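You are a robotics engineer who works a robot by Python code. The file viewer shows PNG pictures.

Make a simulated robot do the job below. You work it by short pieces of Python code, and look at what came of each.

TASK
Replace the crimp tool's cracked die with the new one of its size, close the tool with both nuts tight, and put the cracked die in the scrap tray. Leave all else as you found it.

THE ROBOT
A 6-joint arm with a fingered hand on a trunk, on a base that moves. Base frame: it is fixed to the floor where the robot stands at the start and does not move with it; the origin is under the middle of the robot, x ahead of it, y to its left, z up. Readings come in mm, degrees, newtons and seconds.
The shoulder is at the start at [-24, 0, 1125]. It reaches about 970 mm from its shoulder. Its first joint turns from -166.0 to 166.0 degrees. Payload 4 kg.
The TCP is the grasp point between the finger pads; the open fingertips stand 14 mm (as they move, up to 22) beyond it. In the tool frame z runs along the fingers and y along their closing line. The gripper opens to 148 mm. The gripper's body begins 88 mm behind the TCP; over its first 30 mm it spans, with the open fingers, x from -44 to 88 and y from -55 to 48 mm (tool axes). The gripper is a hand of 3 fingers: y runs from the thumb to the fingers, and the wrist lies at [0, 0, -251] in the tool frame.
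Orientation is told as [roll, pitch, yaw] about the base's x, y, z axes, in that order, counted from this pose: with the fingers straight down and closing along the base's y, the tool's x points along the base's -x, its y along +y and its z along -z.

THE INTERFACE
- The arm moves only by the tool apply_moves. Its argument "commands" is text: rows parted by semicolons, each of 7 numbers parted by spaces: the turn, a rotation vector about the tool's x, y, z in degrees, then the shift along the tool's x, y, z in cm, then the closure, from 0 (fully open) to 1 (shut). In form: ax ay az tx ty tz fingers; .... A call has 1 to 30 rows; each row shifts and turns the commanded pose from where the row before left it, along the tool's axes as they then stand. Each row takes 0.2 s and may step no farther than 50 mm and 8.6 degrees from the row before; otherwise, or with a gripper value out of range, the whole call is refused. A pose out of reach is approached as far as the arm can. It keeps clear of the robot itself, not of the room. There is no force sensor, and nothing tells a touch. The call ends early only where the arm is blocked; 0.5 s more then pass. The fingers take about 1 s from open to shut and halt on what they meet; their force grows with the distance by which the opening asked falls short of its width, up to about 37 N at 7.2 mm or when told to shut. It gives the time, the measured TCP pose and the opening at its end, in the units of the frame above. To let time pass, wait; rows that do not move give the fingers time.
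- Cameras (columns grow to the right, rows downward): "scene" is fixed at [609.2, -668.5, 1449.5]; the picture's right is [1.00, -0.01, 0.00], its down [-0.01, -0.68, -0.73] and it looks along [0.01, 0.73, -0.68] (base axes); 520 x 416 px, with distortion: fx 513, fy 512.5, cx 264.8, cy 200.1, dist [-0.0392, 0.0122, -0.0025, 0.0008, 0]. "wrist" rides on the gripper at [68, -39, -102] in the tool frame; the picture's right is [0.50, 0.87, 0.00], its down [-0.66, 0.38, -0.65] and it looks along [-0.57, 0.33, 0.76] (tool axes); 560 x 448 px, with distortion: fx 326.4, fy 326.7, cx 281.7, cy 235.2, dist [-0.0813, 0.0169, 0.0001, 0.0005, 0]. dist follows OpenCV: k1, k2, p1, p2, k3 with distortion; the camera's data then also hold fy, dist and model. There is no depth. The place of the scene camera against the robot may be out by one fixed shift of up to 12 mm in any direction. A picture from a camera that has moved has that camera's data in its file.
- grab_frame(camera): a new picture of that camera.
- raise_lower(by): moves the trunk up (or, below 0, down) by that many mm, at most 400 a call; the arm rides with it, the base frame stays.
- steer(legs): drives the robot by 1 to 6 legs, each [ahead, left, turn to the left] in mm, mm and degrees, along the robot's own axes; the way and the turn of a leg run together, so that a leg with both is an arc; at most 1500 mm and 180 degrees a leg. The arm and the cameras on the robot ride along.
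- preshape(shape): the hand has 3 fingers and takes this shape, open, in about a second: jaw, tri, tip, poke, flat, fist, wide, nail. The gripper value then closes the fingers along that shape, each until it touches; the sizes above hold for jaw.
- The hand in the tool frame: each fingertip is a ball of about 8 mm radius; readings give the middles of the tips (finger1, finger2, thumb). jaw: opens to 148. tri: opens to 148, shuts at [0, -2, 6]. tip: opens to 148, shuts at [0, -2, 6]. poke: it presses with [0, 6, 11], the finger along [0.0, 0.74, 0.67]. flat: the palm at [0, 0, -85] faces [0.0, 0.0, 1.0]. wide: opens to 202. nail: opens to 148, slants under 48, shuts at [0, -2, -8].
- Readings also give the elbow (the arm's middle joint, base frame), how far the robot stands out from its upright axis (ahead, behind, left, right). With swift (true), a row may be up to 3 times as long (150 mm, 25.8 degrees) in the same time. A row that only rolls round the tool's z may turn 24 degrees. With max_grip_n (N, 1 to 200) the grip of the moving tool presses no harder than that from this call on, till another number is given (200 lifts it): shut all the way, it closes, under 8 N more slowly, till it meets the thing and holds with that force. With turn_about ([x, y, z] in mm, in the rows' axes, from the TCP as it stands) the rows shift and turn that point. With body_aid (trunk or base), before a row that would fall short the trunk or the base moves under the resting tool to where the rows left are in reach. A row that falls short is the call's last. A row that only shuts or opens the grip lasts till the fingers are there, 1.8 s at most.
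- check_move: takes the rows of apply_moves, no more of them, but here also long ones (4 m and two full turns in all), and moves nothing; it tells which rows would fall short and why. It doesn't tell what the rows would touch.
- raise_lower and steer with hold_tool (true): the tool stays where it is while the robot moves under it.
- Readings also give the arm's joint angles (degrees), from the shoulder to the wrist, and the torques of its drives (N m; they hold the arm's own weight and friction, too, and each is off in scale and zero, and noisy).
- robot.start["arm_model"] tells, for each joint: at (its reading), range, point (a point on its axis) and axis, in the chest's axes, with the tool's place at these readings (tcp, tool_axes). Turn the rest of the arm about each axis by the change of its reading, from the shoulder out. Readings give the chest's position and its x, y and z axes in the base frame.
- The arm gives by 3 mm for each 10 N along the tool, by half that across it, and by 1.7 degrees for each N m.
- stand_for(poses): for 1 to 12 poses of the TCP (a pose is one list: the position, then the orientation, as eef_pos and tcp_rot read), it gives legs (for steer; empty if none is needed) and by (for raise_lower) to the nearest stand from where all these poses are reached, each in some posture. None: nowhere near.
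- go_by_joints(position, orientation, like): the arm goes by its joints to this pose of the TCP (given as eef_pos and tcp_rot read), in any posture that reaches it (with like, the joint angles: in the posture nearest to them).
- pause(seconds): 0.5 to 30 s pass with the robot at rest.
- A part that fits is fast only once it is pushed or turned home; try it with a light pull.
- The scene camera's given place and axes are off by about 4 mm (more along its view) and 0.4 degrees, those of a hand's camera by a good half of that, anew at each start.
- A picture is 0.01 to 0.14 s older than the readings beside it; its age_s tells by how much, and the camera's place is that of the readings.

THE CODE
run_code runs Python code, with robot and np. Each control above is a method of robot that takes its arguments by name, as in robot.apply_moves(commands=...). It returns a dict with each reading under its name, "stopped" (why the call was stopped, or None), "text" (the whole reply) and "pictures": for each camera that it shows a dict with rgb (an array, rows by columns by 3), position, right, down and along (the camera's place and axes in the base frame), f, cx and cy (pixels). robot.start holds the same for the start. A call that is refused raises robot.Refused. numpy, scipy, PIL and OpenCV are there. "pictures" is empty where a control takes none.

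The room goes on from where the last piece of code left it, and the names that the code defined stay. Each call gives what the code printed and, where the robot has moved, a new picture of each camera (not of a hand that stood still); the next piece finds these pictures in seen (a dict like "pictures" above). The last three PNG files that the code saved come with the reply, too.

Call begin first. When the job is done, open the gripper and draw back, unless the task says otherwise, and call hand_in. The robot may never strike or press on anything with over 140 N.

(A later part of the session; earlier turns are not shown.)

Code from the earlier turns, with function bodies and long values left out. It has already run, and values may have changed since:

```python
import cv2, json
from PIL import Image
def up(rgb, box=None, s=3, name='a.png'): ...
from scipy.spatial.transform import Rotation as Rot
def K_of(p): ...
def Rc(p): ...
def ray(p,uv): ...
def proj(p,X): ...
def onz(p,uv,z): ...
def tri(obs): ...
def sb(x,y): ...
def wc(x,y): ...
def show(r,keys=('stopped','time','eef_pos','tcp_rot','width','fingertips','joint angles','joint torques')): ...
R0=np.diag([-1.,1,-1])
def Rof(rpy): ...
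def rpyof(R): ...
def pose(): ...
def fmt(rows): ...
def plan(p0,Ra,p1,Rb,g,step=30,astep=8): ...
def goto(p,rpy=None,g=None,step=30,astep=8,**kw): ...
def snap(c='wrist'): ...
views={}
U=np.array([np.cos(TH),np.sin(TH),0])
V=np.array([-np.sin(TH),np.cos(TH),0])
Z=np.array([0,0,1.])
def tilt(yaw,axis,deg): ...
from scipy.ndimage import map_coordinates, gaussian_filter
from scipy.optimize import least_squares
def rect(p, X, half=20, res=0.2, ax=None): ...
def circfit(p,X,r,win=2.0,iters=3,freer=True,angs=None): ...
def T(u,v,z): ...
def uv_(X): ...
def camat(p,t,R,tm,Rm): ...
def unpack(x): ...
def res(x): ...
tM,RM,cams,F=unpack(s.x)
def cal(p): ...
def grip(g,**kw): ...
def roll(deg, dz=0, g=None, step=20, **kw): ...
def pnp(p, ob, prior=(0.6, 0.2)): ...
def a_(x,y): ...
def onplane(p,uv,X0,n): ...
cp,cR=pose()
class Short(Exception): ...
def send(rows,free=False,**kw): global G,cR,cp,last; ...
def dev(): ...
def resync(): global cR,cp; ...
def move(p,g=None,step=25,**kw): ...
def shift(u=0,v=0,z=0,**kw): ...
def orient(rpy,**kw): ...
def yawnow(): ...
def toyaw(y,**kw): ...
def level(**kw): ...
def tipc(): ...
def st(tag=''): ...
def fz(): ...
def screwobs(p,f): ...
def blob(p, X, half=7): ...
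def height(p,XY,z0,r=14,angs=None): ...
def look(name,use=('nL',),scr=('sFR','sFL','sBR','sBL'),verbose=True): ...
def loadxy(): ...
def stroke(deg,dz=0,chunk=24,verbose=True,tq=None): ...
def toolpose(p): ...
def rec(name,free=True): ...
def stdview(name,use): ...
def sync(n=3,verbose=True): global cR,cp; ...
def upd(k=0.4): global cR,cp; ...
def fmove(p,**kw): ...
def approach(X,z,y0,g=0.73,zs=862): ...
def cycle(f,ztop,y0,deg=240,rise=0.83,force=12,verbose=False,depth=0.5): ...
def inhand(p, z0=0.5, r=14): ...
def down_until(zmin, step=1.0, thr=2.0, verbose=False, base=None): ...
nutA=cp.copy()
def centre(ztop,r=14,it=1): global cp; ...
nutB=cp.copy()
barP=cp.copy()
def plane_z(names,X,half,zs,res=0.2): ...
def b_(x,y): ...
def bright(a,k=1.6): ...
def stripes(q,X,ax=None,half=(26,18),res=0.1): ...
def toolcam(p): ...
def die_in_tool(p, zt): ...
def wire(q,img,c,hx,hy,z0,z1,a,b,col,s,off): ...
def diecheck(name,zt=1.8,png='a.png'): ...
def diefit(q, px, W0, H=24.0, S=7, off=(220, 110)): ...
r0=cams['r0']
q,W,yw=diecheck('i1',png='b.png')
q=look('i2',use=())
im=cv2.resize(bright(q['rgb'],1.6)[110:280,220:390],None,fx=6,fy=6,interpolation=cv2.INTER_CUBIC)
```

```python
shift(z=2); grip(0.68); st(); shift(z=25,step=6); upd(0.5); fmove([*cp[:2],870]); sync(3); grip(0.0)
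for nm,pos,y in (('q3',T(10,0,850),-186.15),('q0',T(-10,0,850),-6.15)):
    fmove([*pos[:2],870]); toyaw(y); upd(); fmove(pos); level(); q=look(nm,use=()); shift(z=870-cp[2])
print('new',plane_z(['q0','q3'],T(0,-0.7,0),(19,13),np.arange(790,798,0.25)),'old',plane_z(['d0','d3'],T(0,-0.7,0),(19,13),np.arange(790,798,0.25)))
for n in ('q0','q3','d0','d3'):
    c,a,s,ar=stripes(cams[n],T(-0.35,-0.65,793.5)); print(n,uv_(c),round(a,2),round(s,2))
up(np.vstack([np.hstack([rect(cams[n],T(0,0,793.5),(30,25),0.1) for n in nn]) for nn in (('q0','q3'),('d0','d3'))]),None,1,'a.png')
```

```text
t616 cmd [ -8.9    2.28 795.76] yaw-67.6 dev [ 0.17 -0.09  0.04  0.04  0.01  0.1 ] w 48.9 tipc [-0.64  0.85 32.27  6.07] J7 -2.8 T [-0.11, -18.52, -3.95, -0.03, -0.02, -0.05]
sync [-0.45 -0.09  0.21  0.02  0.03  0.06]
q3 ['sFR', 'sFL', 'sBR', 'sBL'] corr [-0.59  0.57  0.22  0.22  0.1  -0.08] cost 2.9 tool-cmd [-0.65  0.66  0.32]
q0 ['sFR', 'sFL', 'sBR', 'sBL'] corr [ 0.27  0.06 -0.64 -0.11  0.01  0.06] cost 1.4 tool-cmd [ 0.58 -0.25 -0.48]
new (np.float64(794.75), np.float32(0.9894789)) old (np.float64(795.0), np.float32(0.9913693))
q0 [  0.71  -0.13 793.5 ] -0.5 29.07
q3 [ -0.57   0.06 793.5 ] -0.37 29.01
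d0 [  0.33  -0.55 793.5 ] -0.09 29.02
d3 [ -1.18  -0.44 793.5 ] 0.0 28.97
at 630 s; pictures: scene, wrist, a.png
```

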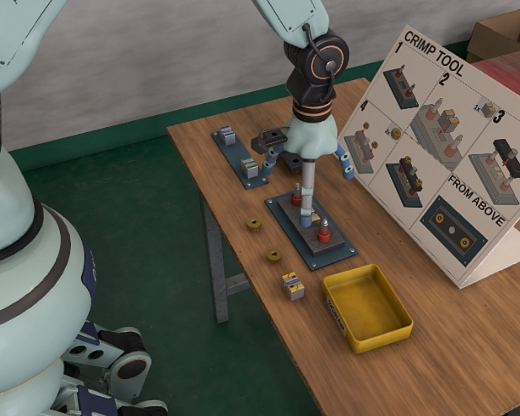

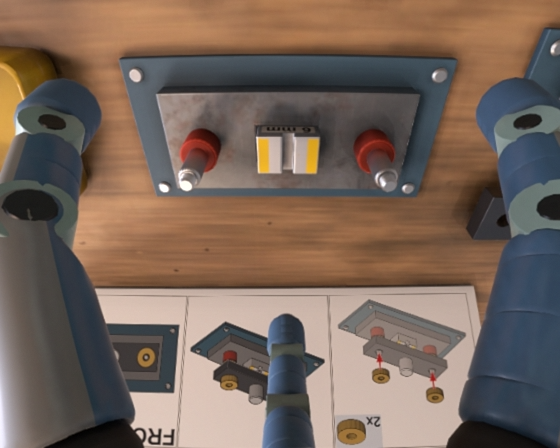

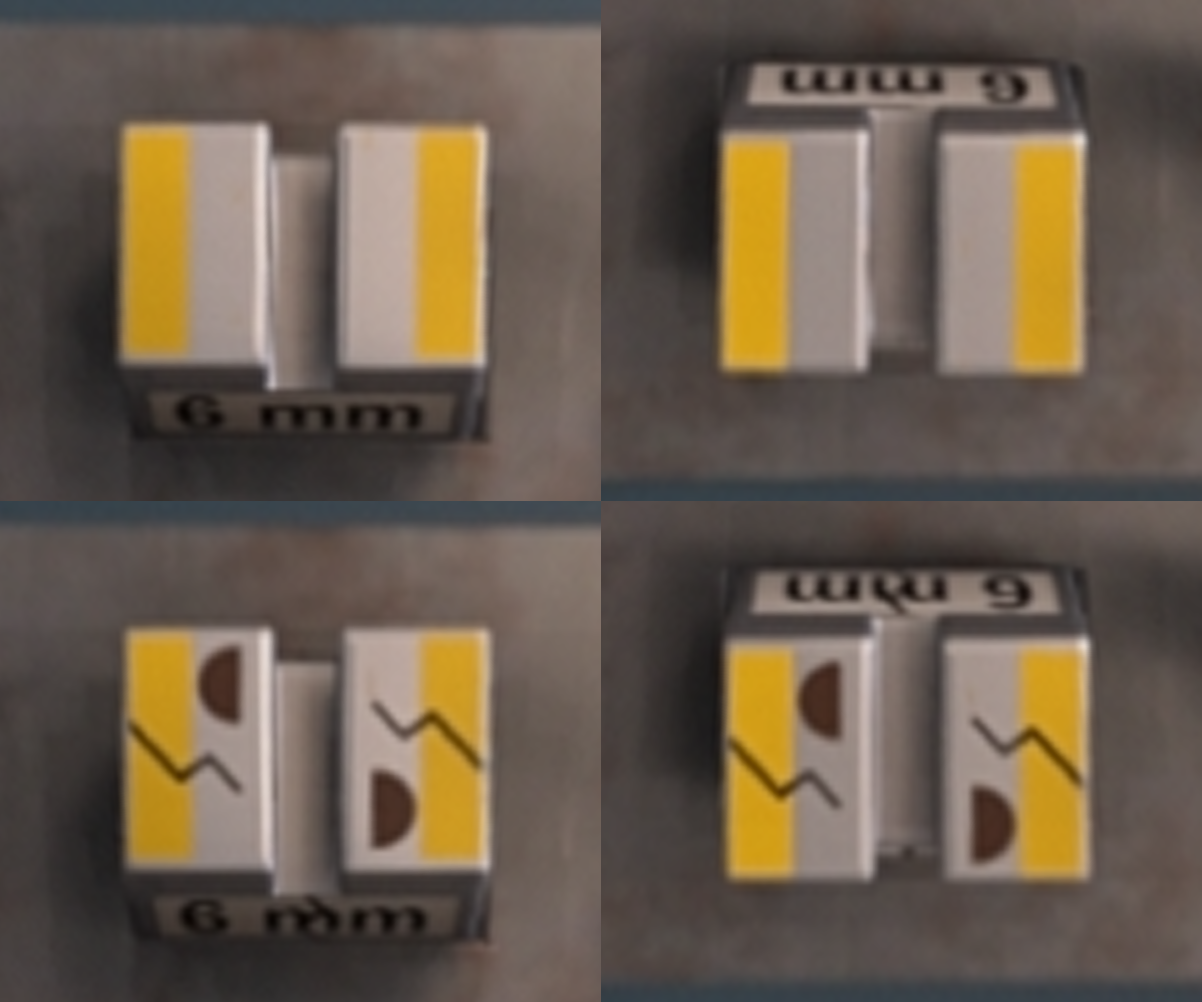

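```python
fmove(T(55,214,870)); 
approach(barP-V*1.0,801.0,-96.15,g=0.76,zs=850); centre(805.5,r=11,it=2); st('down')
def barpose(q,ztop,c0,ax):
    # edges of the bar in a rectified view: returns centre line offset, angle, near hole
    a,b=ax  # a: along the bar toward the camera, b: across
    img=q['rgb'].astype(float).sum(-1); E=[]
    for sgn in (1,-1):
        pts=[]
        for s in np.arange(28,68,2.):
            tt=np.arange(17,23,0.05)*sgn; Q=np.array([*c0[:2],ztop])+a*s+b*tt[:,None]
            uv=proj(q,Q); 
            val=np.stack([map_coordinates(q['rgb'][...,c].astype(float),[uv[:,1],uv[:,0]],order=3,mode='nearest') for c in range(3)],-1)
            g=np.linalg.norm(gaussian_filter(val,(3,0),order=(1,0),mode='nearest'),axis=-1); pts.append((s,tt[g.argmax()]))
        pts=np.array(pts); f=least_squares(lambda x:x[0]+x[1]*pts[:,0]-pts[:,1],[20*sgn,0],loss='cauchy',f_scale=0.1); E.append(f.x)
    E=np.array(E); m=E.mean(0)
    H,r_,e=circfit(q,np.array([*c0[:2],ztop])+a*52.5+b*(m[0]+m[1]*52.5),6.6,win=1.5)
    return dict(off=m[0],ang=np.degrees(m[1]),width=E[0,0]-E[1,0]+48*(E[0,1]-E[1,1]),conv=np.degrees(E[0,1]-E[1,1]),hole=H,r=r_,e=e)
p=rec('bar0'); 
A_=R0@np.array([np.cos(np.radians(30)),-0.5,0]); B_=np.cross(Z,A_)
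def barin(p,zt=16.0):
    d=barpose(toolcam(p),-zt,np.zeros(3),(A_,B_)); h=d['hole']; d['hole']=np.array([h@A_,h@B_]); return {k:np.round(v,2) for k,v in d.items()}
print(barin(p)); print('ref',barin(views['barheld'])); print('ref rel',barin(views['bar_rel2'],14.5))
grip(1.0,max_grip_n=18); st('grip'); p=rec('bar1'); print(barin(p))
shift(z=10,step=3); st(); p=rec('bar2'); print(barin(p))
```

```text
centre [-2.72  1.91 -4.42] r 9.86 e 0.13
down t640 cmd [ 55.3  214.52 801.08] yaw-96.3 dev [ 0.26  0.53  0.12  0.01 -0.05 -0.04] w 36.0 tipc [-0.03 -0.06 25.94  6.17] J7 51.9 T [-0.79, -20.82, -5.49, 0.07, 0.03, -0.1]
{'off': np.float64(-0.06), 'ang': np.float64(0.02), 'width': np.float64(40.12), 'conv': np.float64(-0.24), 'hole': array([50.95, -0.14]), 'r': np.float64(6.79), 'e': np.float64(0.05)}
ref {'off': np.float64(-0.75), 'ang': np.float64(-0.37), 'width': np.float64(39.95), 'conv': np.float64(-0.31), 'hole': array([51.31, -1.27]), 'r': np.float64(6.84), 'e': np.float64(0.07)}
ref rel {'off': np.float64(-0.65), 'ang': np.float64(-0.57), 'width': np.float64(40.18), 'conv': np.float64(-0.82), 'hole': array([51.38, -1.19]), 'r': np.float64(6.8), 'e': np.float64(0.06)}
grip t641 cmd [ 55.3  214.52 801.08] yaw-96.3 dev [ 0.46  0.33 -0.38 -0.09 -0.04 -0.04] w 18.2 tipc [-1.27 -0.1  16.06  4.7 ] J7 51.8 T [-1.33, -21.8, -5.59, 0.1, -0.08, -0.07]
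{'off': np.float64(0.66), 'ang': np.float64(-0.17), 'width': np.float64(40.19), 'conv': np.float64(-0.18), 'hole': array([51.24,  0.35]), 'r': np.float64(6.76), 'e': np.float64(0.05)}
 t642 cmd [ 55.3  214.52 811.08] yaw-96.3 dev [ 0.96 -0.27  0.72 -0.1  -0.14  0.26] w 17.3 tipc [-1.79  0.4  15.74  5.33] J7 51.8 T [-1.36, -24.52, -7.02, 0.01, 0.02, -0.08]
{'off': np.float64(0.34), 'ang': np.float64(-1.09), 'width': np.float64(40.41), 'conv': np.float64(0.28), 'hole': array([51.14, -0.73]), 'r': np.float64(6.82), 'e': np.float64(0.06)}
at 643 s; pictures: scene, wrist
```

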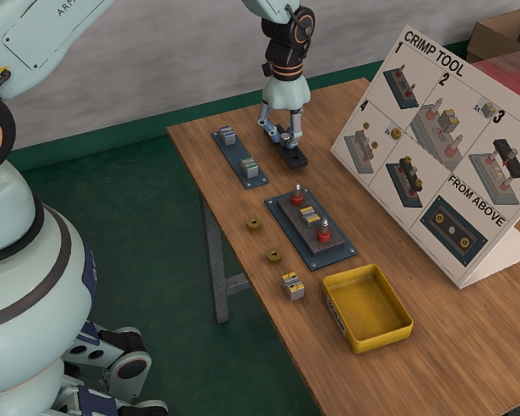

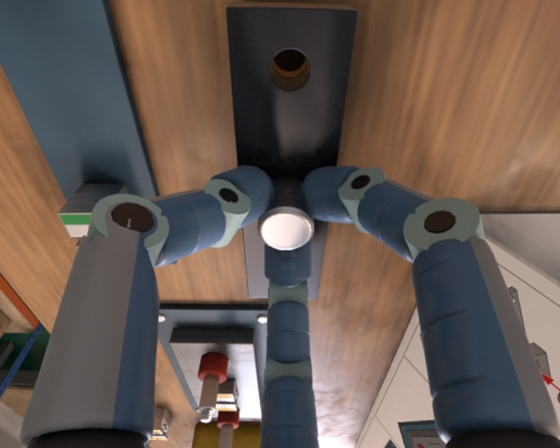

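```python
move([*cp[:2],884],step=10); upd(); move(T(0,0.7,884),step=12); upd(); orient([0,0,-95.1]); upd(); fmove(T(0,0.7,876),step=4); fmove(T(0,0.7,871),step=4); st()
def barworld(name,zt=16.0):
    q=look(name,use=()); d=barin(views[name],zt); print(d)
    a=q['Rt']@R0.T@A_; b=np.cross(Z,a); an=np.radians(d['ang']); a2=a*np.cos(an)+b*np.sin(an)
    H=q['t']+a*d['hole'][0]+b*(d['off']+np.tan(an)*52); H2=H-a2*105.1
    print('near hole',uv_(H),'far hole',uv_(H2),'rp',rpyof(q['Rt'])); return q,H,H2
q,H1,H2=barworld('j0')
up(bright(q['rgb'],1.8),(200,0,380,150),6,'a.png')
s=snap('scene'); up(s['rgb'],(265,160,365,260),9,'b.png')
```

```text
t651 cmd [  0.2    1.07 871.64] yaw-95.1 dev [0.05 0.64 0.96 0.   0.08 0.  ] w 16.9 tipc [-1.82  0.64 15.59  5.1 ] J7 25.0 T [0.26, -21.31, -6.16, 0.01, -0.04, -0.08]
j0 ['sBR'] corr [-0.19  0.12 -0.18  0.05  0.06 -0.01] cost 0.2 tool-cmd [-0.26  0.18 -0.25]
{'off': np.float64(0.33), 'ang': np.float64(-1.92), 'width': np.float64(40.33), 'conv': np.float64(0.06), 'hole': array([51.1 , -1.54]), 'r': np.float64(6.83), 'e': np.float64(0.1)}
near hole [  0.54  52.46 871.47] far hole [ -1.11 -52.62 871.31] rp [ -0.11   0.04 -95.13]
at 651 s; pictures: scene, wrist, a.png, b.png
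```

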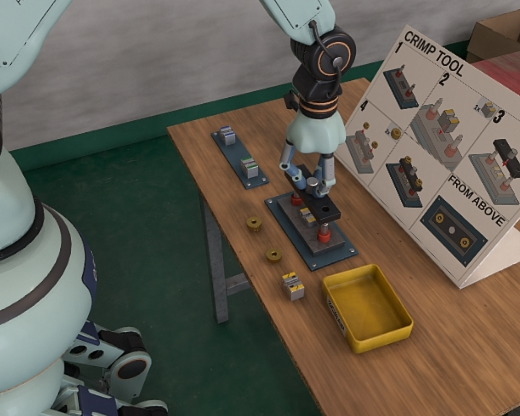

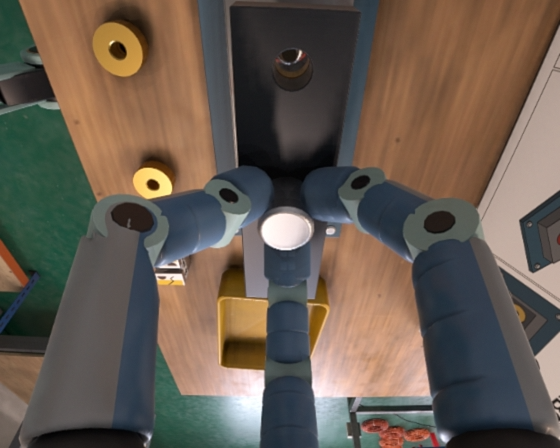

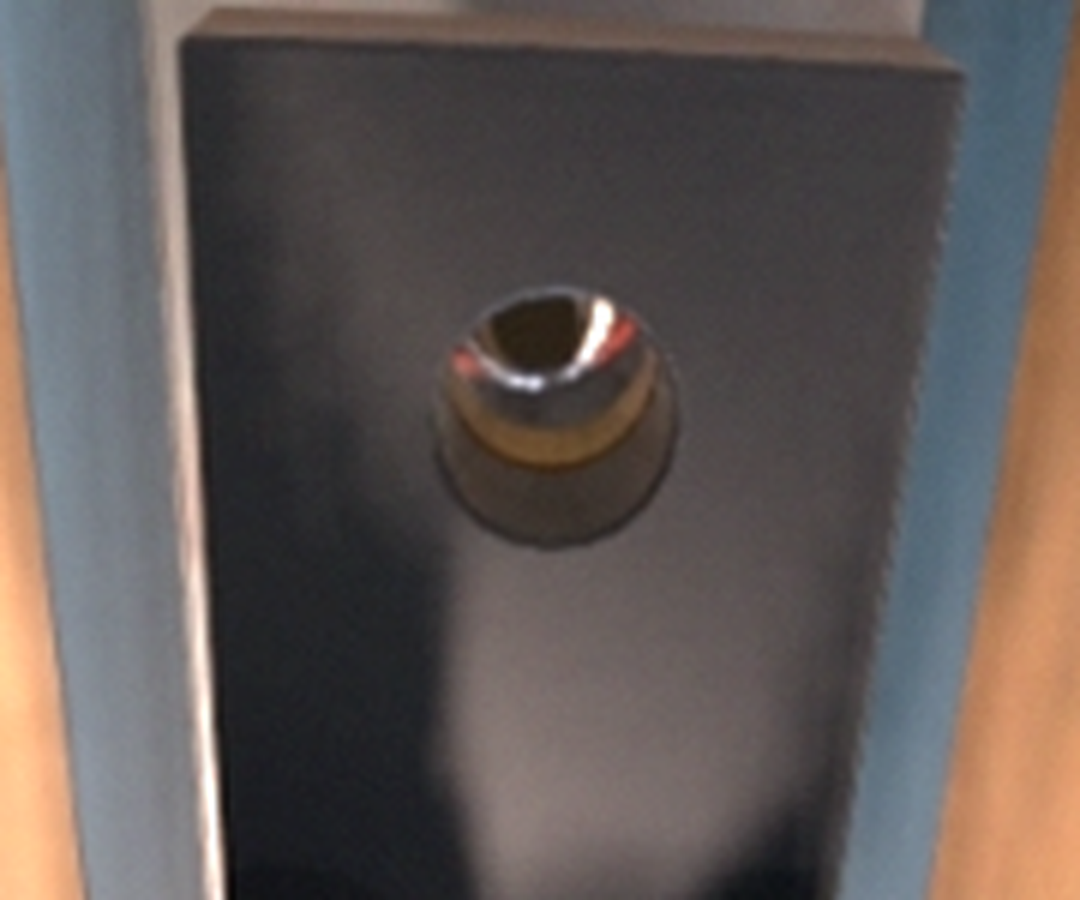

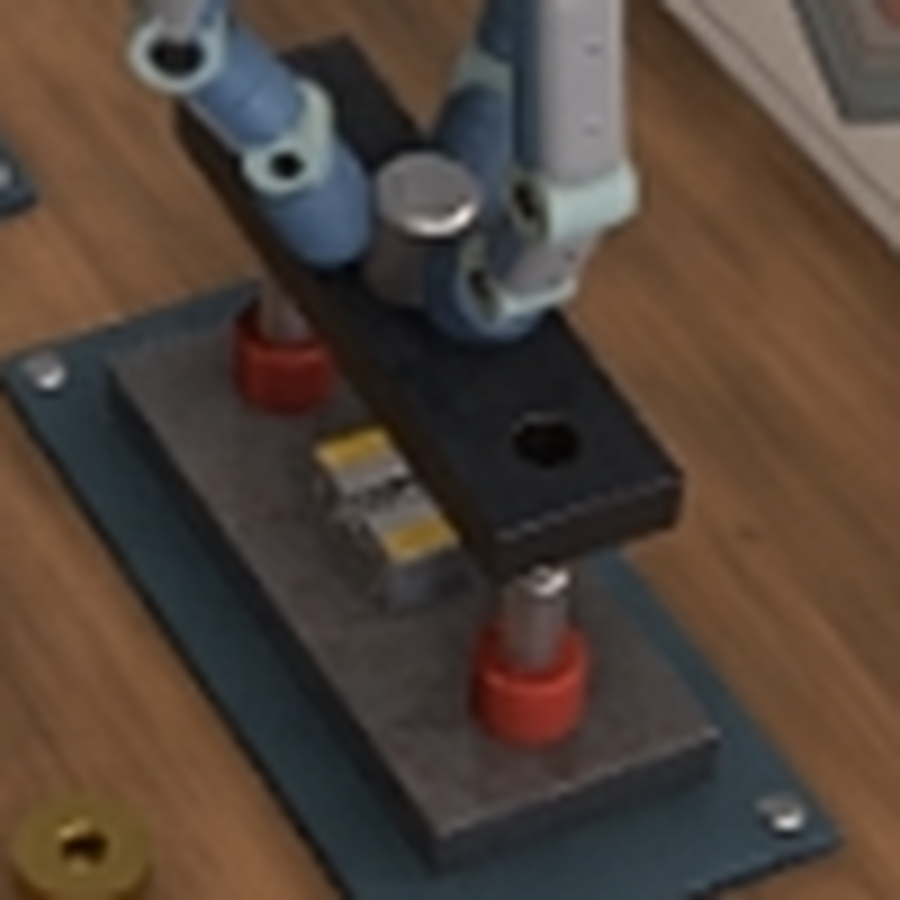

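```python
roll(0.9); shift(v=-0.6,z=-4); q,H1,H2=barworld('j1')
hit=down_until(835.0,1.5,4.2,True,base=-21.0)
q,H1,H2=barworld('j2')
```

```text
j1 ['sBR'] corr [-0.17 -0.02 -0.08  0.01  0.04 -0.03] cost 0.1 tool-cmd [-0.32 -0.2  -0.52]
{'off': np.float64(0.55), 'ang': np.float64(-1.79), 'width': np.float64(40.26), 'conv': np.float64(0.54), 'hole': array([51.22, -1.18]), 'r': np.float64(6.83), 'e': np.float64(0.08)}
near hole [ -0.82  51.65 867.16] far hole [ -0.56 -53.45 867.08] rp [ -0.06   0.01 -94.22]
 t653 cmd [  0.2    0.47 866.14] yaw-94.2 dev [-0.59  0.68 -0.24 -0.   -0.02  0.1 ] w 16.9 tipc [-1.82  0.64 15.59  5.1 ] J7 23.8 T [0.15, -21.31, -6.11, -0.02, -0.02, -0.08]
 t654 cmd [  0.2    0.47 864.64] yaw-94.2 dev [-0.39  0.08 -0.34  0.09 -0.13  0.1 ] w 16.9 tipc [-1.82  0.64 15.59  5.1 ] J7 23.8 T [0.12, -21.01, -6.07, -0.01, -0.03, -0.08]
 t655 cmd [  0.2    0.47 863.14] yaw-94.2 dev [ 1.21  0.08 -0.84  0.    0.08  0.  ] w 16.9 tipc [-1.82  0.64 15.59  5.1 ] J7 23.8 T [0.1, -21.02, -6.28, 0.0, -0.06, -0.05]
 t656 cmd [  0.2    0.47 861.64] yaw-94.2 dev [ 0.21  0.48 -0.64 -0.   -0.02  0.1 ] w 16.9 tipc [-1.82  0.64 15.59  5.1 ] J7 23.9 T [0.03, -20.98, -6.22, -0.02, -0.03, -0.08]
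 t656 cmd [  0.2    0.47 860.14] yaw-94.2 dev [ 0.01 -1.42 -0.74 -0.   -0.02 -0.  ] w 16.9 tipc [-1.82  0.64 15.59  5.1 ] J7 23.7 T [-0.03, -21.27, -6.17, -0.05, -0.08, -0.04]
 t657 cmd [  0.2    0.47 858.64] yaw-94.2 dev [-0.39  1.08 -0.04 -0.   -0.02 -0.  ] w 17.0 tipc [-1.82  0.64 15.59  5.1 ] J7 23.9 T [-0.03, -21.4, -6.17, 0.01, -0.1, -0.08]
 t658 cmd [  0.2    0.47 857.14] yaw-94.2 dev [ 0.51 -0.92  1.06 -0.   -0.02 -0.  ] w 16.9 tipc [-1.82  0.64 15.59  5.1 ] J7 23.7 T [0.05, -21.33, -6.13, -0.01, -0.11, -0.09]
 t658 cmd [  0.2    0.47 855.64] yaw-94.2 dev [ 1.61  0.18  0.66 -0.   -0.02 -0.  ] w 16.9 tipc [-1.93  0.57 15.53  5.43] J7 23.7 T [0.11, -21.28, -6.16, -0.03, -0.08, -0.09]
 t659 cmd [  0.2    0.47 854.14] yaw-94.2 dev [ 0.01 -0.42  0.06 -0.   -0.02 -0.  ] w 16.9 tipc [-1.93  0.57 15.53  5.43] J7 23.7 T [0.31, -21.77, -6.13, -0.02, -0.11, -0.11]
 t660 cmd [  0.2    0.47 852.64] yaw-94.2 dev [ 0.11 -0.82 -1.44 -0.   -0.02 -0.  ] w 16.9 tipc [-1.93  0.57 15.53  5.43] J7 23.8 T [0.13, -21.39, -6.03, -0.06, 0.02, -0.07]
 t660 cmd [  0.2    0.47 851.14] yaw-94.2 dev [-0.99 -0.42  0.66 -0.01 -0.12 -0.  ] w 16.9 tipc [-1.93  0.57 15.53  5.43] J7 23.8 T [0.05, -21.7, -5.8, -0.02, -0.03, -0.05]
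 t661 cmd [  0.2    0.47 849.64] yaw-94.2 dev [-0.69 -1.22  0.16 -0.   -0.02 -0.  ] w 16.9 tipc [-1.93  0.57 15.53  5.43] J7 23.8 T [-0.01, -21.2, -5.77, -0.02, 0.02, -0.04]
 t662 cmd [  0.2    0.47 848.14] yaw-94.2 dev [ 0.41 -0.02 -0.34 -0.   -0.02 -0.  ] w 16.9 tipc [-1.93  0.57 15.53  5.43] J7 23.8 T [0.13, -21.35, -6.13, -0.02, -0.06, -0.09]
 t662 cmd [  0.2    0.47 846.64] yaw-94.2 dev [-0.59  0.78 -0.34 -0.   -0.02 -0.  ] w 16.9 tipc [-1.93  0.57 15.53  5.43] J7 23.8 T [-0.01, -21.4, -5.88, 0.0, -0.05, -0.07]
 t663 cmd [  0.2    0.47 845.14] yaw-94.2 dev [ 0.01 -0.02 -0.74 -0.   -0.02 -0.  ] w 17.1 tipc [-1.93  0.57 15.53  5.43] J7 23.8 T [0.0, -21.49, -5.92, -0.01, -0.06, -0.06]
 t664 cmd [  0.2    0.47 843.64] yaw-94.2 dev [ 0.51  0.48 -0.54 -0.   -0.02  0.1 ] w 17.1 tipc [-1.93  0.57 15.53  5.43] J7 23.9 T [-0.03, -21.23, -5.76, 0.04, -0.02, -0.05]
 t665 cmd [  0.2    0.47 842.14] yaw-94.2 dev [-0.59  0.78 -1.14 -0.   -0.02  0.1 ] w 17.2 tipc [-1.93  0.57 15.53  5.43] J7 23.9 T [-0.03, -21.73, -5.85, 0.07, -0.05, -0.09]
 t665 cmd [  0.2    0.47 840.64] yaw-94.2 dev [-0.29  0.58  0.06 -0.   -0.02 -0.  ] w 17.3 tipc [-1.93  0.57 15.53  5.43] J7 23.7 T [0.23, -21.6, -5.85, -0.03, -0.06, -0.08]
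 t666 cmd [  0.2    0.47 839.14] yaw-94.2 dev [ 0.11 -0.22 -0.24 -0.   -0.02 -0.  ] w 16.9 tipc [-1.93  0.57 15.53  5.43] J7 23.7 T [0.27, -21.67, -5.71, -0.07, -0.07, -0.06]
 t667 cmd [  0.2    0.47 837.64] yaw-94.2 dev [ 0.11 -0.52  0.56 -0.   -0.02 -0.  ] w 16.9 tipc [-1.93  0.57 15.53  5.43] J7 23.8 T [0.45, -21.18, -5.89, -0.17, -0.14, -0.03]
 t667 cmd [  0.2    0.47 836.14] yaw-94.2 dev [ 0.11 -0.52  1.86 -0.1  -0.01  0.  ] w 17.0 tipc [-1.93  0.57 15.53  5.43] J7 23.9 T [0.08, -20.31, -5.33, -0.07, -0.26, -0.03]
 t668 cmd [  0.2    0.47 835.  ] yaw-94.2 dev [ 0.01 -0.52  2.7  -0.11 -0.11  0.  ] w 17.5 tipc [-1.93  0.57 15.53  5.43] J7 23.9 T [-0.12, -18.32, -4.87, -0.04, -0.13, -0.07]
no touch t668 cmd [  0.2    0.47 835.  ] yaw-94.2 dev [ 0.01 -0.52  2.7  -0.11 -0.11  0.  ] w 17.5 tipc [-1.93  0.57 15.53  5.43] J7 23.9 T [-0.12, -18.32, -4.87, -0.04, -0.13, -0.07]
[-21.31 -21.01 -21.02 -20.98 -21.27 -21.4  -21.33 -21.28 -21.77 -21.39
 -21.7  -21.2  -21.35 -21.4  -21.49 -21.23 -21.73 -21.6  -21.67 -21.18
 -20.31 -18.32]
j2 ['sFR', 'sBR'] corr [-0.08 -0.09  0.3  -0.05 -0.03 -0.04] cost 0.4 tool-cmd [ 0.09 -0.2   0.93]
{'off': np.float64(0.51), 'ang': np.float64(-2.42), 'width': np.float64(40.0), 'conv': np.float64(0.05), 'hole': array([51.97, -1.72]), 'r': np.float64(5.11), 'e': np.float64(0.08)}
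near hole [  0.12  52.25 835.86] far hole [ -0.75 -52.85 836.  ] rp [  0.06  -0.06 -94.21]
at 668 s; pictures: scene, wrist
```

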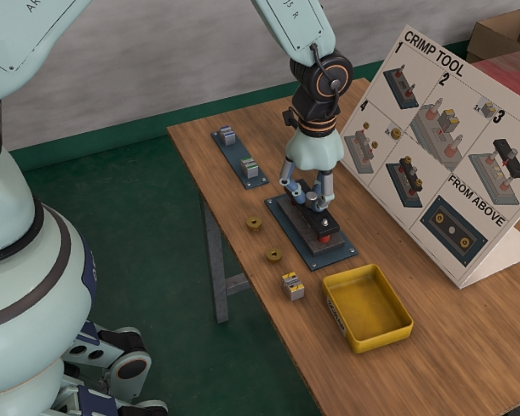

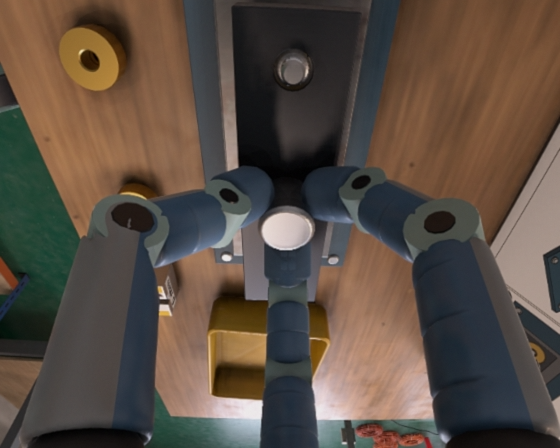

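```python
shift(z=-2); st('press'); shift(z=3.5); grip(0.76); st(); shift(z=25,step=8); upd(0.5); fmove([*cp[:2],875]); sync(3); grip(0.0)
toyaw(-6.15); upd(); fmove(T(-10,0,875)); level(); q=look('k0',use=())
up(np.vstack([bright(rect(cams[n],T(0,0,821),(80,35),0.125),1.3) for n in('b0','k0')]),None,1,'a.png')
for n in('b0','k0'): print(n,circfit(cams[n],T(0,-0.6,841.5),11))
fmove(T(-95,0,875)); fmove(T(-105,0,840)); q=cal(rec('nuts')); cams['nuts']=q
NA,r_,e=circfit(q,[*nutA[:2],775.3],14,win=3); print(uv_(NA),r_,e)
NB,r_,e=circfit(q,[*nutB[:2],775.3],14,win=3); print(uv_(NB),r_,e)
```

```text
press t669 cmd [  0.2    0.47 833.  ] yaw-94.2 dev [-0.39  0.58  3.1  -0.01 -0.12  0.2 ] w 17.7 tipc [-2.37  0.79 15.81  4.93] J7 24.0 T [0.07, -16.44, -3.84, -0.04, -0.17, -0.05]
 t670 cmd [  0.2    0.47 836.5 ] yaw-94.2 dev [ 0.31  0.08 -0.2  -0.   -0.02 -0.  ] w 36.8 tipc [-0.51 -0.68 26.02  5.93] J7 23.8 T [0.1, -18.07, -4.45, 0.03, -0.04, -0.09]
sync [0.39 1.8  0.53 0.08 0.   0.  ]
k0 ['sFR', 'sFL'] corr [ 0.1   0.2   0.24  0.05 -0.    0.  ] cost 0.2 tool-cmd [ 0.43 -0.01  0.23]
b0 (array([700.15,   0.04, 841.5 ]), np.float64(11.027541482377288), 0.07863882925397203)
k0 (array([699.55,   0.31, 841.5 ]), np.float64(11.013747148374001), 0.06305708759267344)
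[-94.7  -45.21 775.3 ] 13.937517429423181 0.03421373889147882
[-94.88  42.87 775.3 ] 13.942848399159859 0.04691166808046414
at 680 s; pictures: scene, wrist, a.png
```

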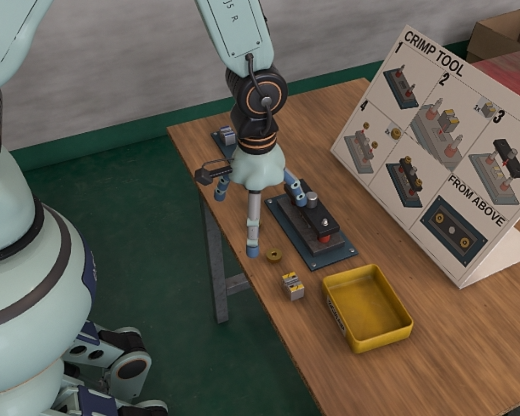

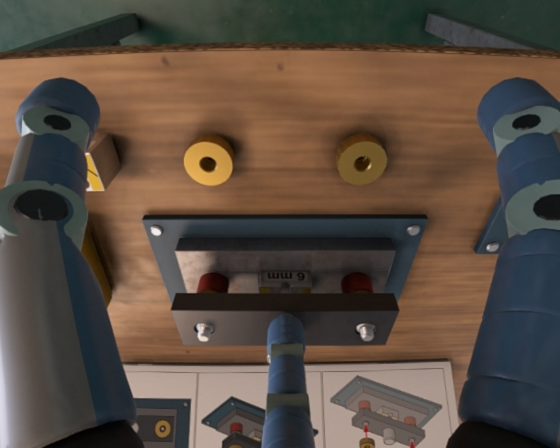

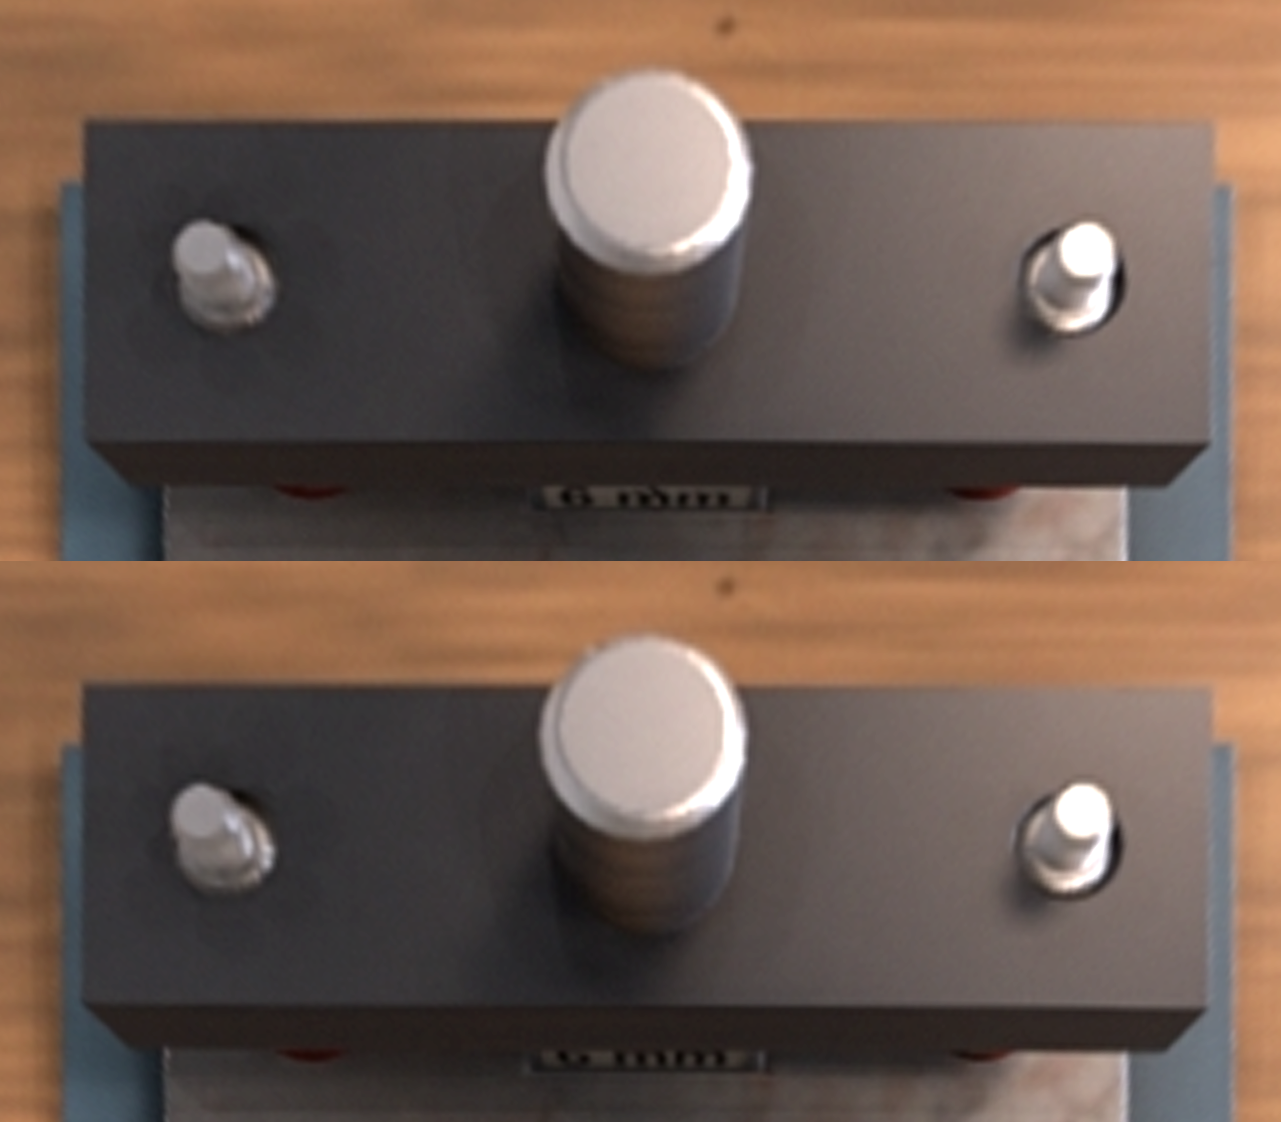

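```python
fmove([*cp[:2],850]); 
approach(NA,777.0,23.85,g=0.73,zs=850); centre(775.6,it=2); st('down')
p=rec('pickA0'); print(inhand(p,cp[2]-775.6))
shift(z=-0.6); grip(1.0,max_grip_n=10); st('grip'); pa=rec('pickA1'); print(inhand(pa,0.8))
shift(z=10,step=4); pb=rec('pickA2'); print(inhand(pb,0.8)); st()
def nutfit(p,png=None):
    # pose of the held nut's top face in the tool frame from its rim and its hole
    q=toolcam(p); img=p['rgb'].astype(float); X,_,_=circfit(q,[0,0,-0.5],14,win=2.5)
    an=np.radians(np.arange(0,360,3)); D=np.stack([np.cos(an),np.sin(an),0*an],1); rr=14+np.arange(-1.2,1.2,0.04)
    Q=X+D[:,None]*rr[None,:,None]; uv=proj(q,Q.reshape(-1,3))
    val=np.stack([map_coordinates(img[...,c],[uv[:,1],uv[:,0]],order=3).reshape(len(an),-1) for c in range(3)],-1)
    g=np.linalg.norm(gaussian_filter(val,(0,3,0),order=(0,1,0),mode='nearest'),axis=-1); k=g.argmax(1)
    fa=np.degrees(np.arctan2((D@R0)[:,1],(D@R0)[:,0])); okk=(k>0)&(k<len(rr)-1)
    for f_ in (30,150,-90): okk&=np.abs((fa-f_+180)%360-180)>24
    E=uv.reshape(len(an),-1,2)[np.arange(len(an)),k][okk]; rays=[ray(q,e) for e in E]; o=rays[0][0]; Dd=np.array([r[1] for r in rays])
    def f(x):
        n=np.array([x[3],x[4],1]); n/=np.linalg.norm(n); s=((x[:3]-o)@n)/(Dd@n); return np.linalg.norm(o+Dd*s[:,None]-x[:3],axis=1)-14.0
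    s=least_squares(f,[*X,0,0],loss='cauchy',f_scale=0.1); x=s.x
    return 'c',R0.T@x[:3],'tilt',np.degrees(R0.T@np.array([x[3],x[4],0]))[:2],round(float(np.median(np.abs(s.fun))),3)
for n in ('pickA0','pickA1','pickA2','nutheld','g3'): print(n,*nutfit(views[n]))
up(np.hstack([q['rgb'][140:300,200:380] for q in (pa,pb)]),None,3.5,'a.png')
```

```text
centre [-0.34  0.43  2.  ] r 13.97 e 0.06
centre [0.04 0.89 2.  ] r 14.05 e 0.05
down t688 cmd [-94.25 -43.76 777.6 ] yaw23.9 dev [ 0.41 -0.06 -0.7  -0.14  0.03  0.  ] w 39.2 tipc [ 0.05  0.2  27.6   5.93] J7 -106.1 T [0.16, -17.08, -2.29, -0.06, -0.09, -0.09]
(array([0.01, 0.5 , 2.  ]), np.float64(14.07459541022355), 0.05394965525734459, array([0.54, 0.08, 2.  ]), np.float64(4.435144220184268))
grip t690 cmd [-94.25 -43.76 777.  ] yaw23.9 dev [-0.09 -0.56 -0.8  -0.14  0.03  0.  ] w 21.8 tipc [-1.27  1.63 19.06  5.63] J7 -106.2 T [0.63, -16.84, -2.62, -0.02, -0.06, -0.06]
(array([-1.43,  1.52,  0.8 ]), np.float64(14.094513137859025), 0.10469255011395215, array([-0.94,  1.07,  0.8 ]), np.float64(4.463853860348842))
(array([-0.92,  1.19,  0.8 ]), np.float64(14.059007611806694), 0.08989453751012055, array([-0.38,  0.8 ,  0.8 ]), np.float64(4.45134105808025))
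 t691 cmd [-94.25 -43.76 787.  ] yaw23.9 dev [ 1.41 -0.26 -1.1  -0.1  -0.06  0.  ] w 21.6 tipc [-1.36  1.57 19.01  5.67] J7 -105.7 T [0.09, -16.27, -2.58, -0.06, 0.04, -0.04]
pickA0 c [-0.12  0.56  2.2 ] tilt [ 0.5  -0.56] 0.033
pickA1 c [-1.01  1.19  0.11] tilt [-0.23 -0.6 ] 0.047
pickA2 c [-0.57  0.91  0.23] tilt [-0.17 -0.23] 0.06
nutheld c [-1.11  0.41  1.05] tilt [ 0.2  -0.94] 0.079
g3 c [ 0.82 -0.51 -0.59] tilt [-0.03 -0.65] 0.046
at 691 s; pictures: scene, wrist, a.png
```

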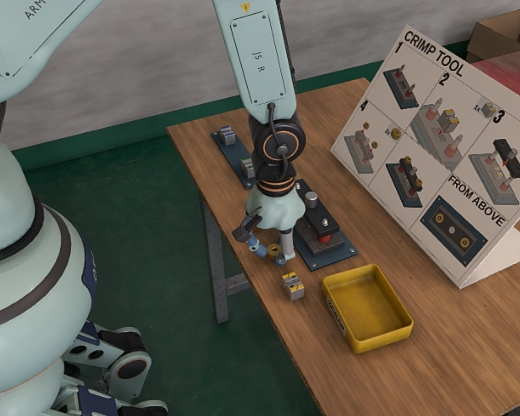

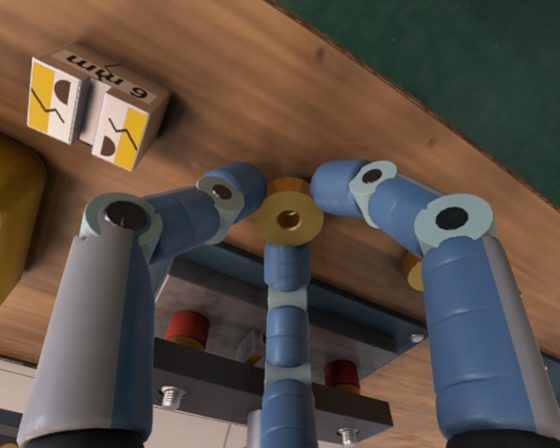

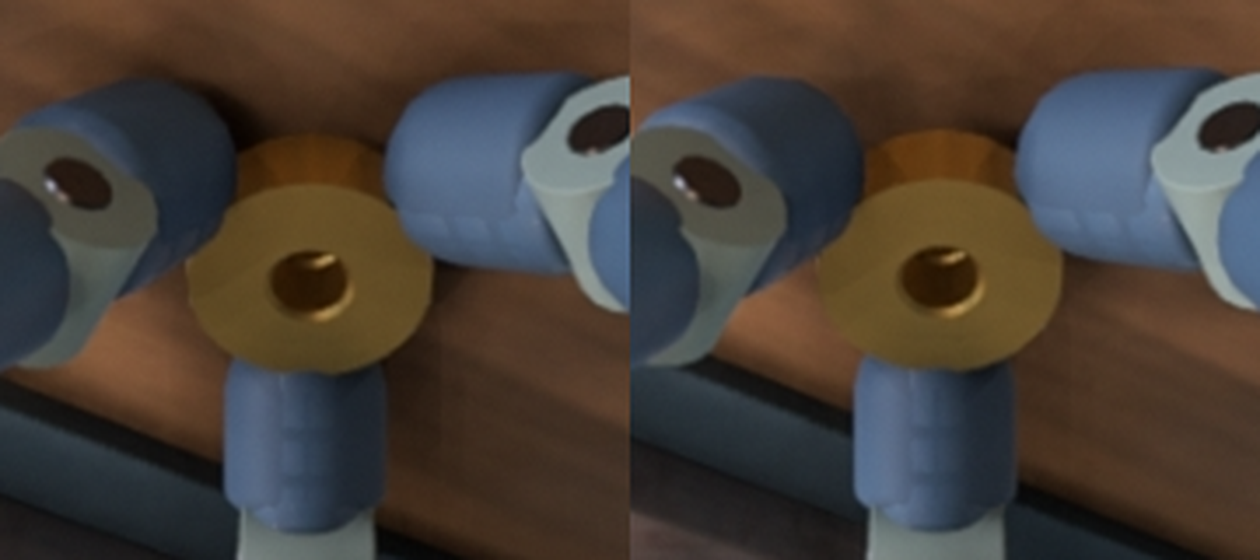

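```python
STR=T(-0.4,-53.25,827); STL=T(-0.3,51.8,827)
move([*cp[:2],866],step=12); upd()
noff=np.array([-0.7,1.0,0]); tg=STR-cR@noff
fmove([*tg[:2],866],step=12); level(); fmove([*tg[:2],860],step=5); st()
def studcheck(name,ST,png='a.png',z0=0.3):
    q=look(name,use=()); X,r_,e,_,_=inhand(views[name],z0); N=q['t']+q['Rt']@X
    print('nut in tool',X,'world',uv_(N))
    S=7; off=np.array([225,110]); im=cv2.resize(bright(q['rgb'],1.3)[110:260,225:350],None,fx=S,fy=S,interpolation=cv2.INTER_CUBIC)
    an=np.radians(np.arange(0,361,10)); D=np.stack([np.cos(an),np.sin(an),0*an],1)
    for c,rad,col in (([*N[:2],827],3.4,(255,0,0)),([*N[:2],821],6.7,(0,255,0)),([*N[:2],N[2]-14],14,(0,160,255))):
        pts=(proj(q,np.array(c)+D*rad)-off+.5)*S-.5; cv2.polylines(im,[(pts*16).astype(np.int32)],False,col,1,cv2.LINE_AA,4)
    Image.fromarray(im).save(png); return q,N
q,N=studcheck('m0',STR)
```

```text
t696 cmd [ -0.29 -54.36 860.12] yaw23.9 dev [ 1.18  0.34  0.18 -0.19 -0.17 -0.  ] w 21.5 tipc [-1.36  1.57 19.01  5.67] J7 -101.3 T [0.33, -18.24, -5.04, -0.04, -0.07, -0.1]
m0 ['sFR', 'sFL', 'sBR'] corr [ 1.01 -0.11 -0.36 -0.14 -0.26  0.12] cost 3.2 tool-cmd [ 1.26 -0.2  -0.31]
nut in tool [-0.43  0.88  0.3 ] world [  1.21 -54.17 859.5 ]
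at 696 s; pictures: scene, wrist, a.png
```

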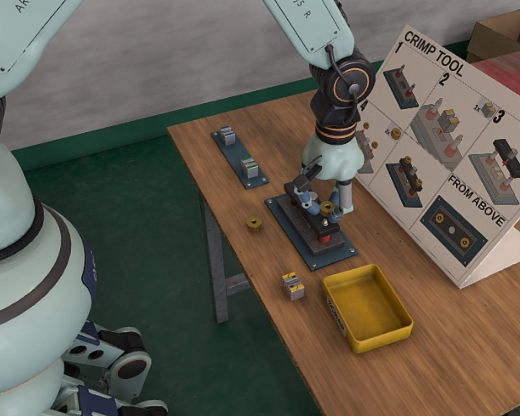

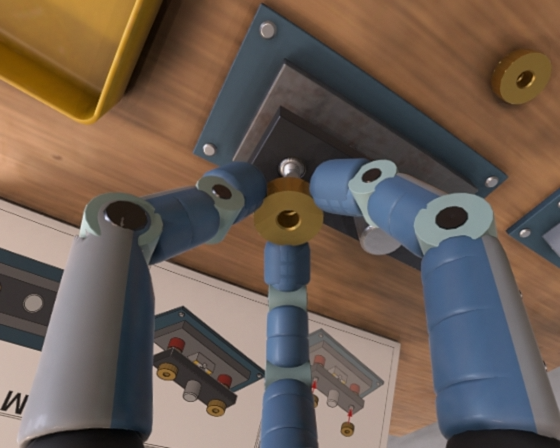

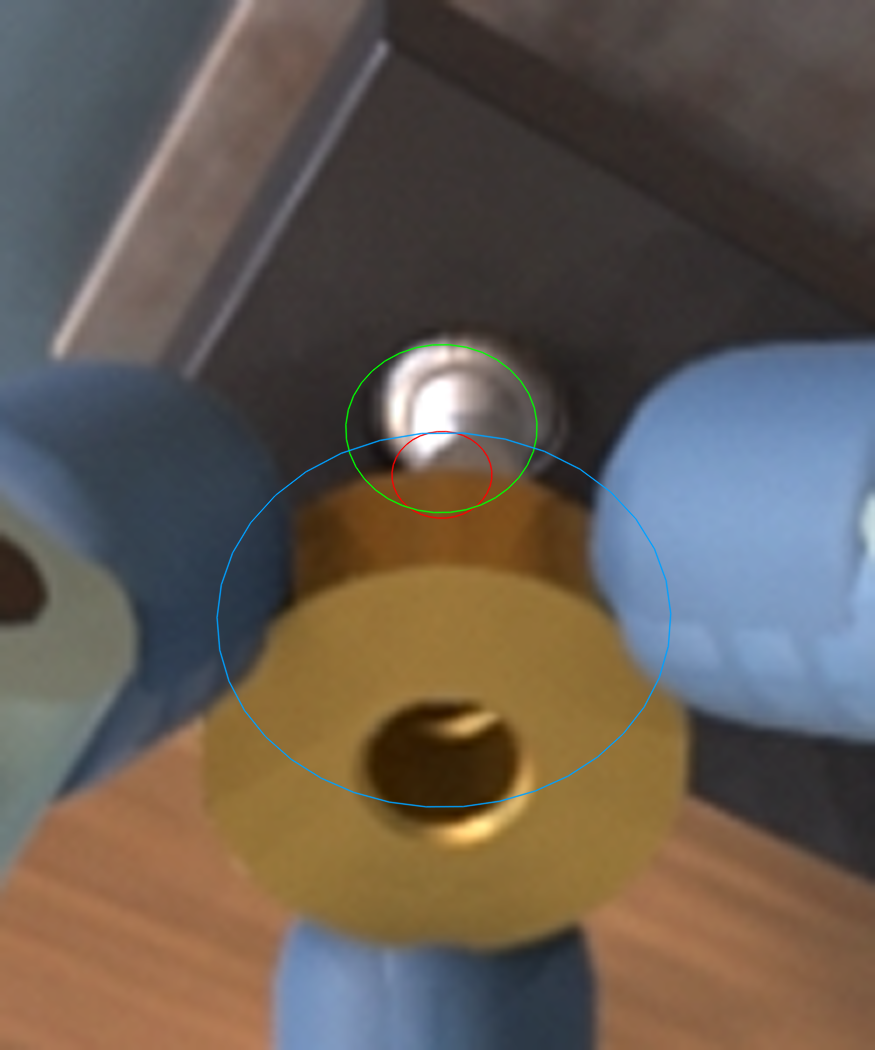

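```python
def align(name,ST,z0=0.3,n=2):
    for i in range(n):
        q,N=studcheck(name,ST,z0=z0); d=np.array([*(ST-N)[:2],0])
        if np.linalg.norm(d)<0.4: break
        move(cp+d*0.85)
    return q,N
shift(u=-1.5,v=0.85); q,N=studcheck('m1',STR,'b.png')
move([*cp[:2],845],step=4); q,N=align('m2',STR,n=3)
hit=down_until(836,1.0,1.6,True,base=-18.5)
q,N=studcheck('m3',STR); print(nutfit(views['m3']))
```

```text
m1 ['sFR', 'sFL', 'sBR'] corr [ 1.38 -0.67 -0.45 -0.19 -0.26  0.14] cost 5.9 tool-cmd [ 1.49 -1.27 -0.67]
nut in tool [-0.41  0.89  0.3 ] world [ -0.52 -54.4  859.14]
m2 ['sFR', 'sFL', 'sBR'] corr [ 1.57 -0.72 -0.63 -0.19 -0.23  0.12] cost 7.0 tool-cmd [ 2.08 -0.92 -0.91]
nut in tool [-0.4   0.92  0.3 ] world [  0.15 -54.28 843.79]
m2 ['sFR', 'sFL', 'sBR'] corr [ 1.35 -0.28 -0.58 -0.17 -0.25  0.16] cost 5.2 tool-cmd [ 1.57 -0.68 -0.81]
nut in tool [-0.39  0.93  0.3 ] world [ -0.7  -52.97 843.89]
m2 ['sFR', 'sFL', 'sBR'] corr [ 1.11 -0.26 -0.65 -0.2  -0.25  0.14] cost 4.4 tool-cmd [ 1.3  -0.74 -0.81]
nut in tool [-0.38  0.93  0.3 ] world [ -0.73 -53.16 843.88]
 t700 cmd [ -2.   -52.88 844.  ] yaw23.9 dev [ 0.74 -1.13 -0.5  -0.19 -0.17 -0.  ] w 21.8 tipc [-1.29  0.54 19.39  5.6 ] J7 -101.3 T [0.27, -18.5, -5.03, -0.04, -0.12, -0.08]
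 t700 cmd [ -2.   -52.88 843.  ] yaw23.9 dev [-0.16 -1.23 -0.   -0.19 -0.17 -0.  ] w 21.8 tipc [-1.77  1.78 19.31  6.2 ] J7 -101.3 T [0.42, -18.46, -4.75, -0.12, -0.09, -0.06]
 t701 cmd [ -2.   -52.88 842.  ] yaw23.9 dev [ 0.04 -1.23 -1.5  -0.19 -0.17 -0.  ] w 21.8 tipc [-1.77  1.78 19.31  6.2 ] J7 -101.3 T [0.41, -19.06, -4.91, -0.18, -0.06, -0.03]
 t702 cmd [ -2.   -52.88 841.  ] yaw23.9 dev [ 0.04 -1.43 -0.5  -0.24 -0.3  -0.1 ] w 21.8 tipc [-1.77  1.78 19.31  6.2 ] J7 -101.3 T [0.2, -17.96, -4.65, -0.03, -0.17, -0.04]
 t702 cmd [ -2.   -52.88 840.  ] yaw23.9 dev [ 0.04 -1.43  0.2  -0.11 -0.35 -0.1 ] w 22.0 tipc [-1.77  1.78 19.31  6.2 ] J7 -101.3 T [0.36, -17.57, -4.21, -0.03, -0.04, -0.08]
 t703 cmd [ -2.   -52.88 839.  ] yaw23.9 dev [ 0.44 -1.33  2.   -0.11 -0.35 -0.1 ] w 21.8 tipc [-1.3   1.49 19.    5.77] J7 -101.3 T [0.24, -16.41, -3.47, -0.07, 0.01, -0.03]
touch 2.1 t703 cmd [ -2.   -52.88 839.  ] yaw23.9 dev [ 0.44 -1.33  2.   -0.11 -0.35 -0.1 ] w 21.8 tipc [-1.3   1.49 19.    5.77] J7 -101.3 T [0.24, -16.41, -3.47, -0.07, 0.01, -0.03]
m3 ['sFR', 'sBR'] corr [ 1.27 -0.01  0.2  -0.02 -0.17  0.11] cost 3.0 tool-cmd [ 1.44 -0.51  0.68]
nut in tool [-1.27  1.38  0.3 ] world [  0.38 -52.54 839.38]
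('c', array([-0.91,  1.03, -0.33]), 'tilt', array([-0.58, -0.94]), 0.044)
at 703 s; pictures: scene, wrist, b.png, a.png
```

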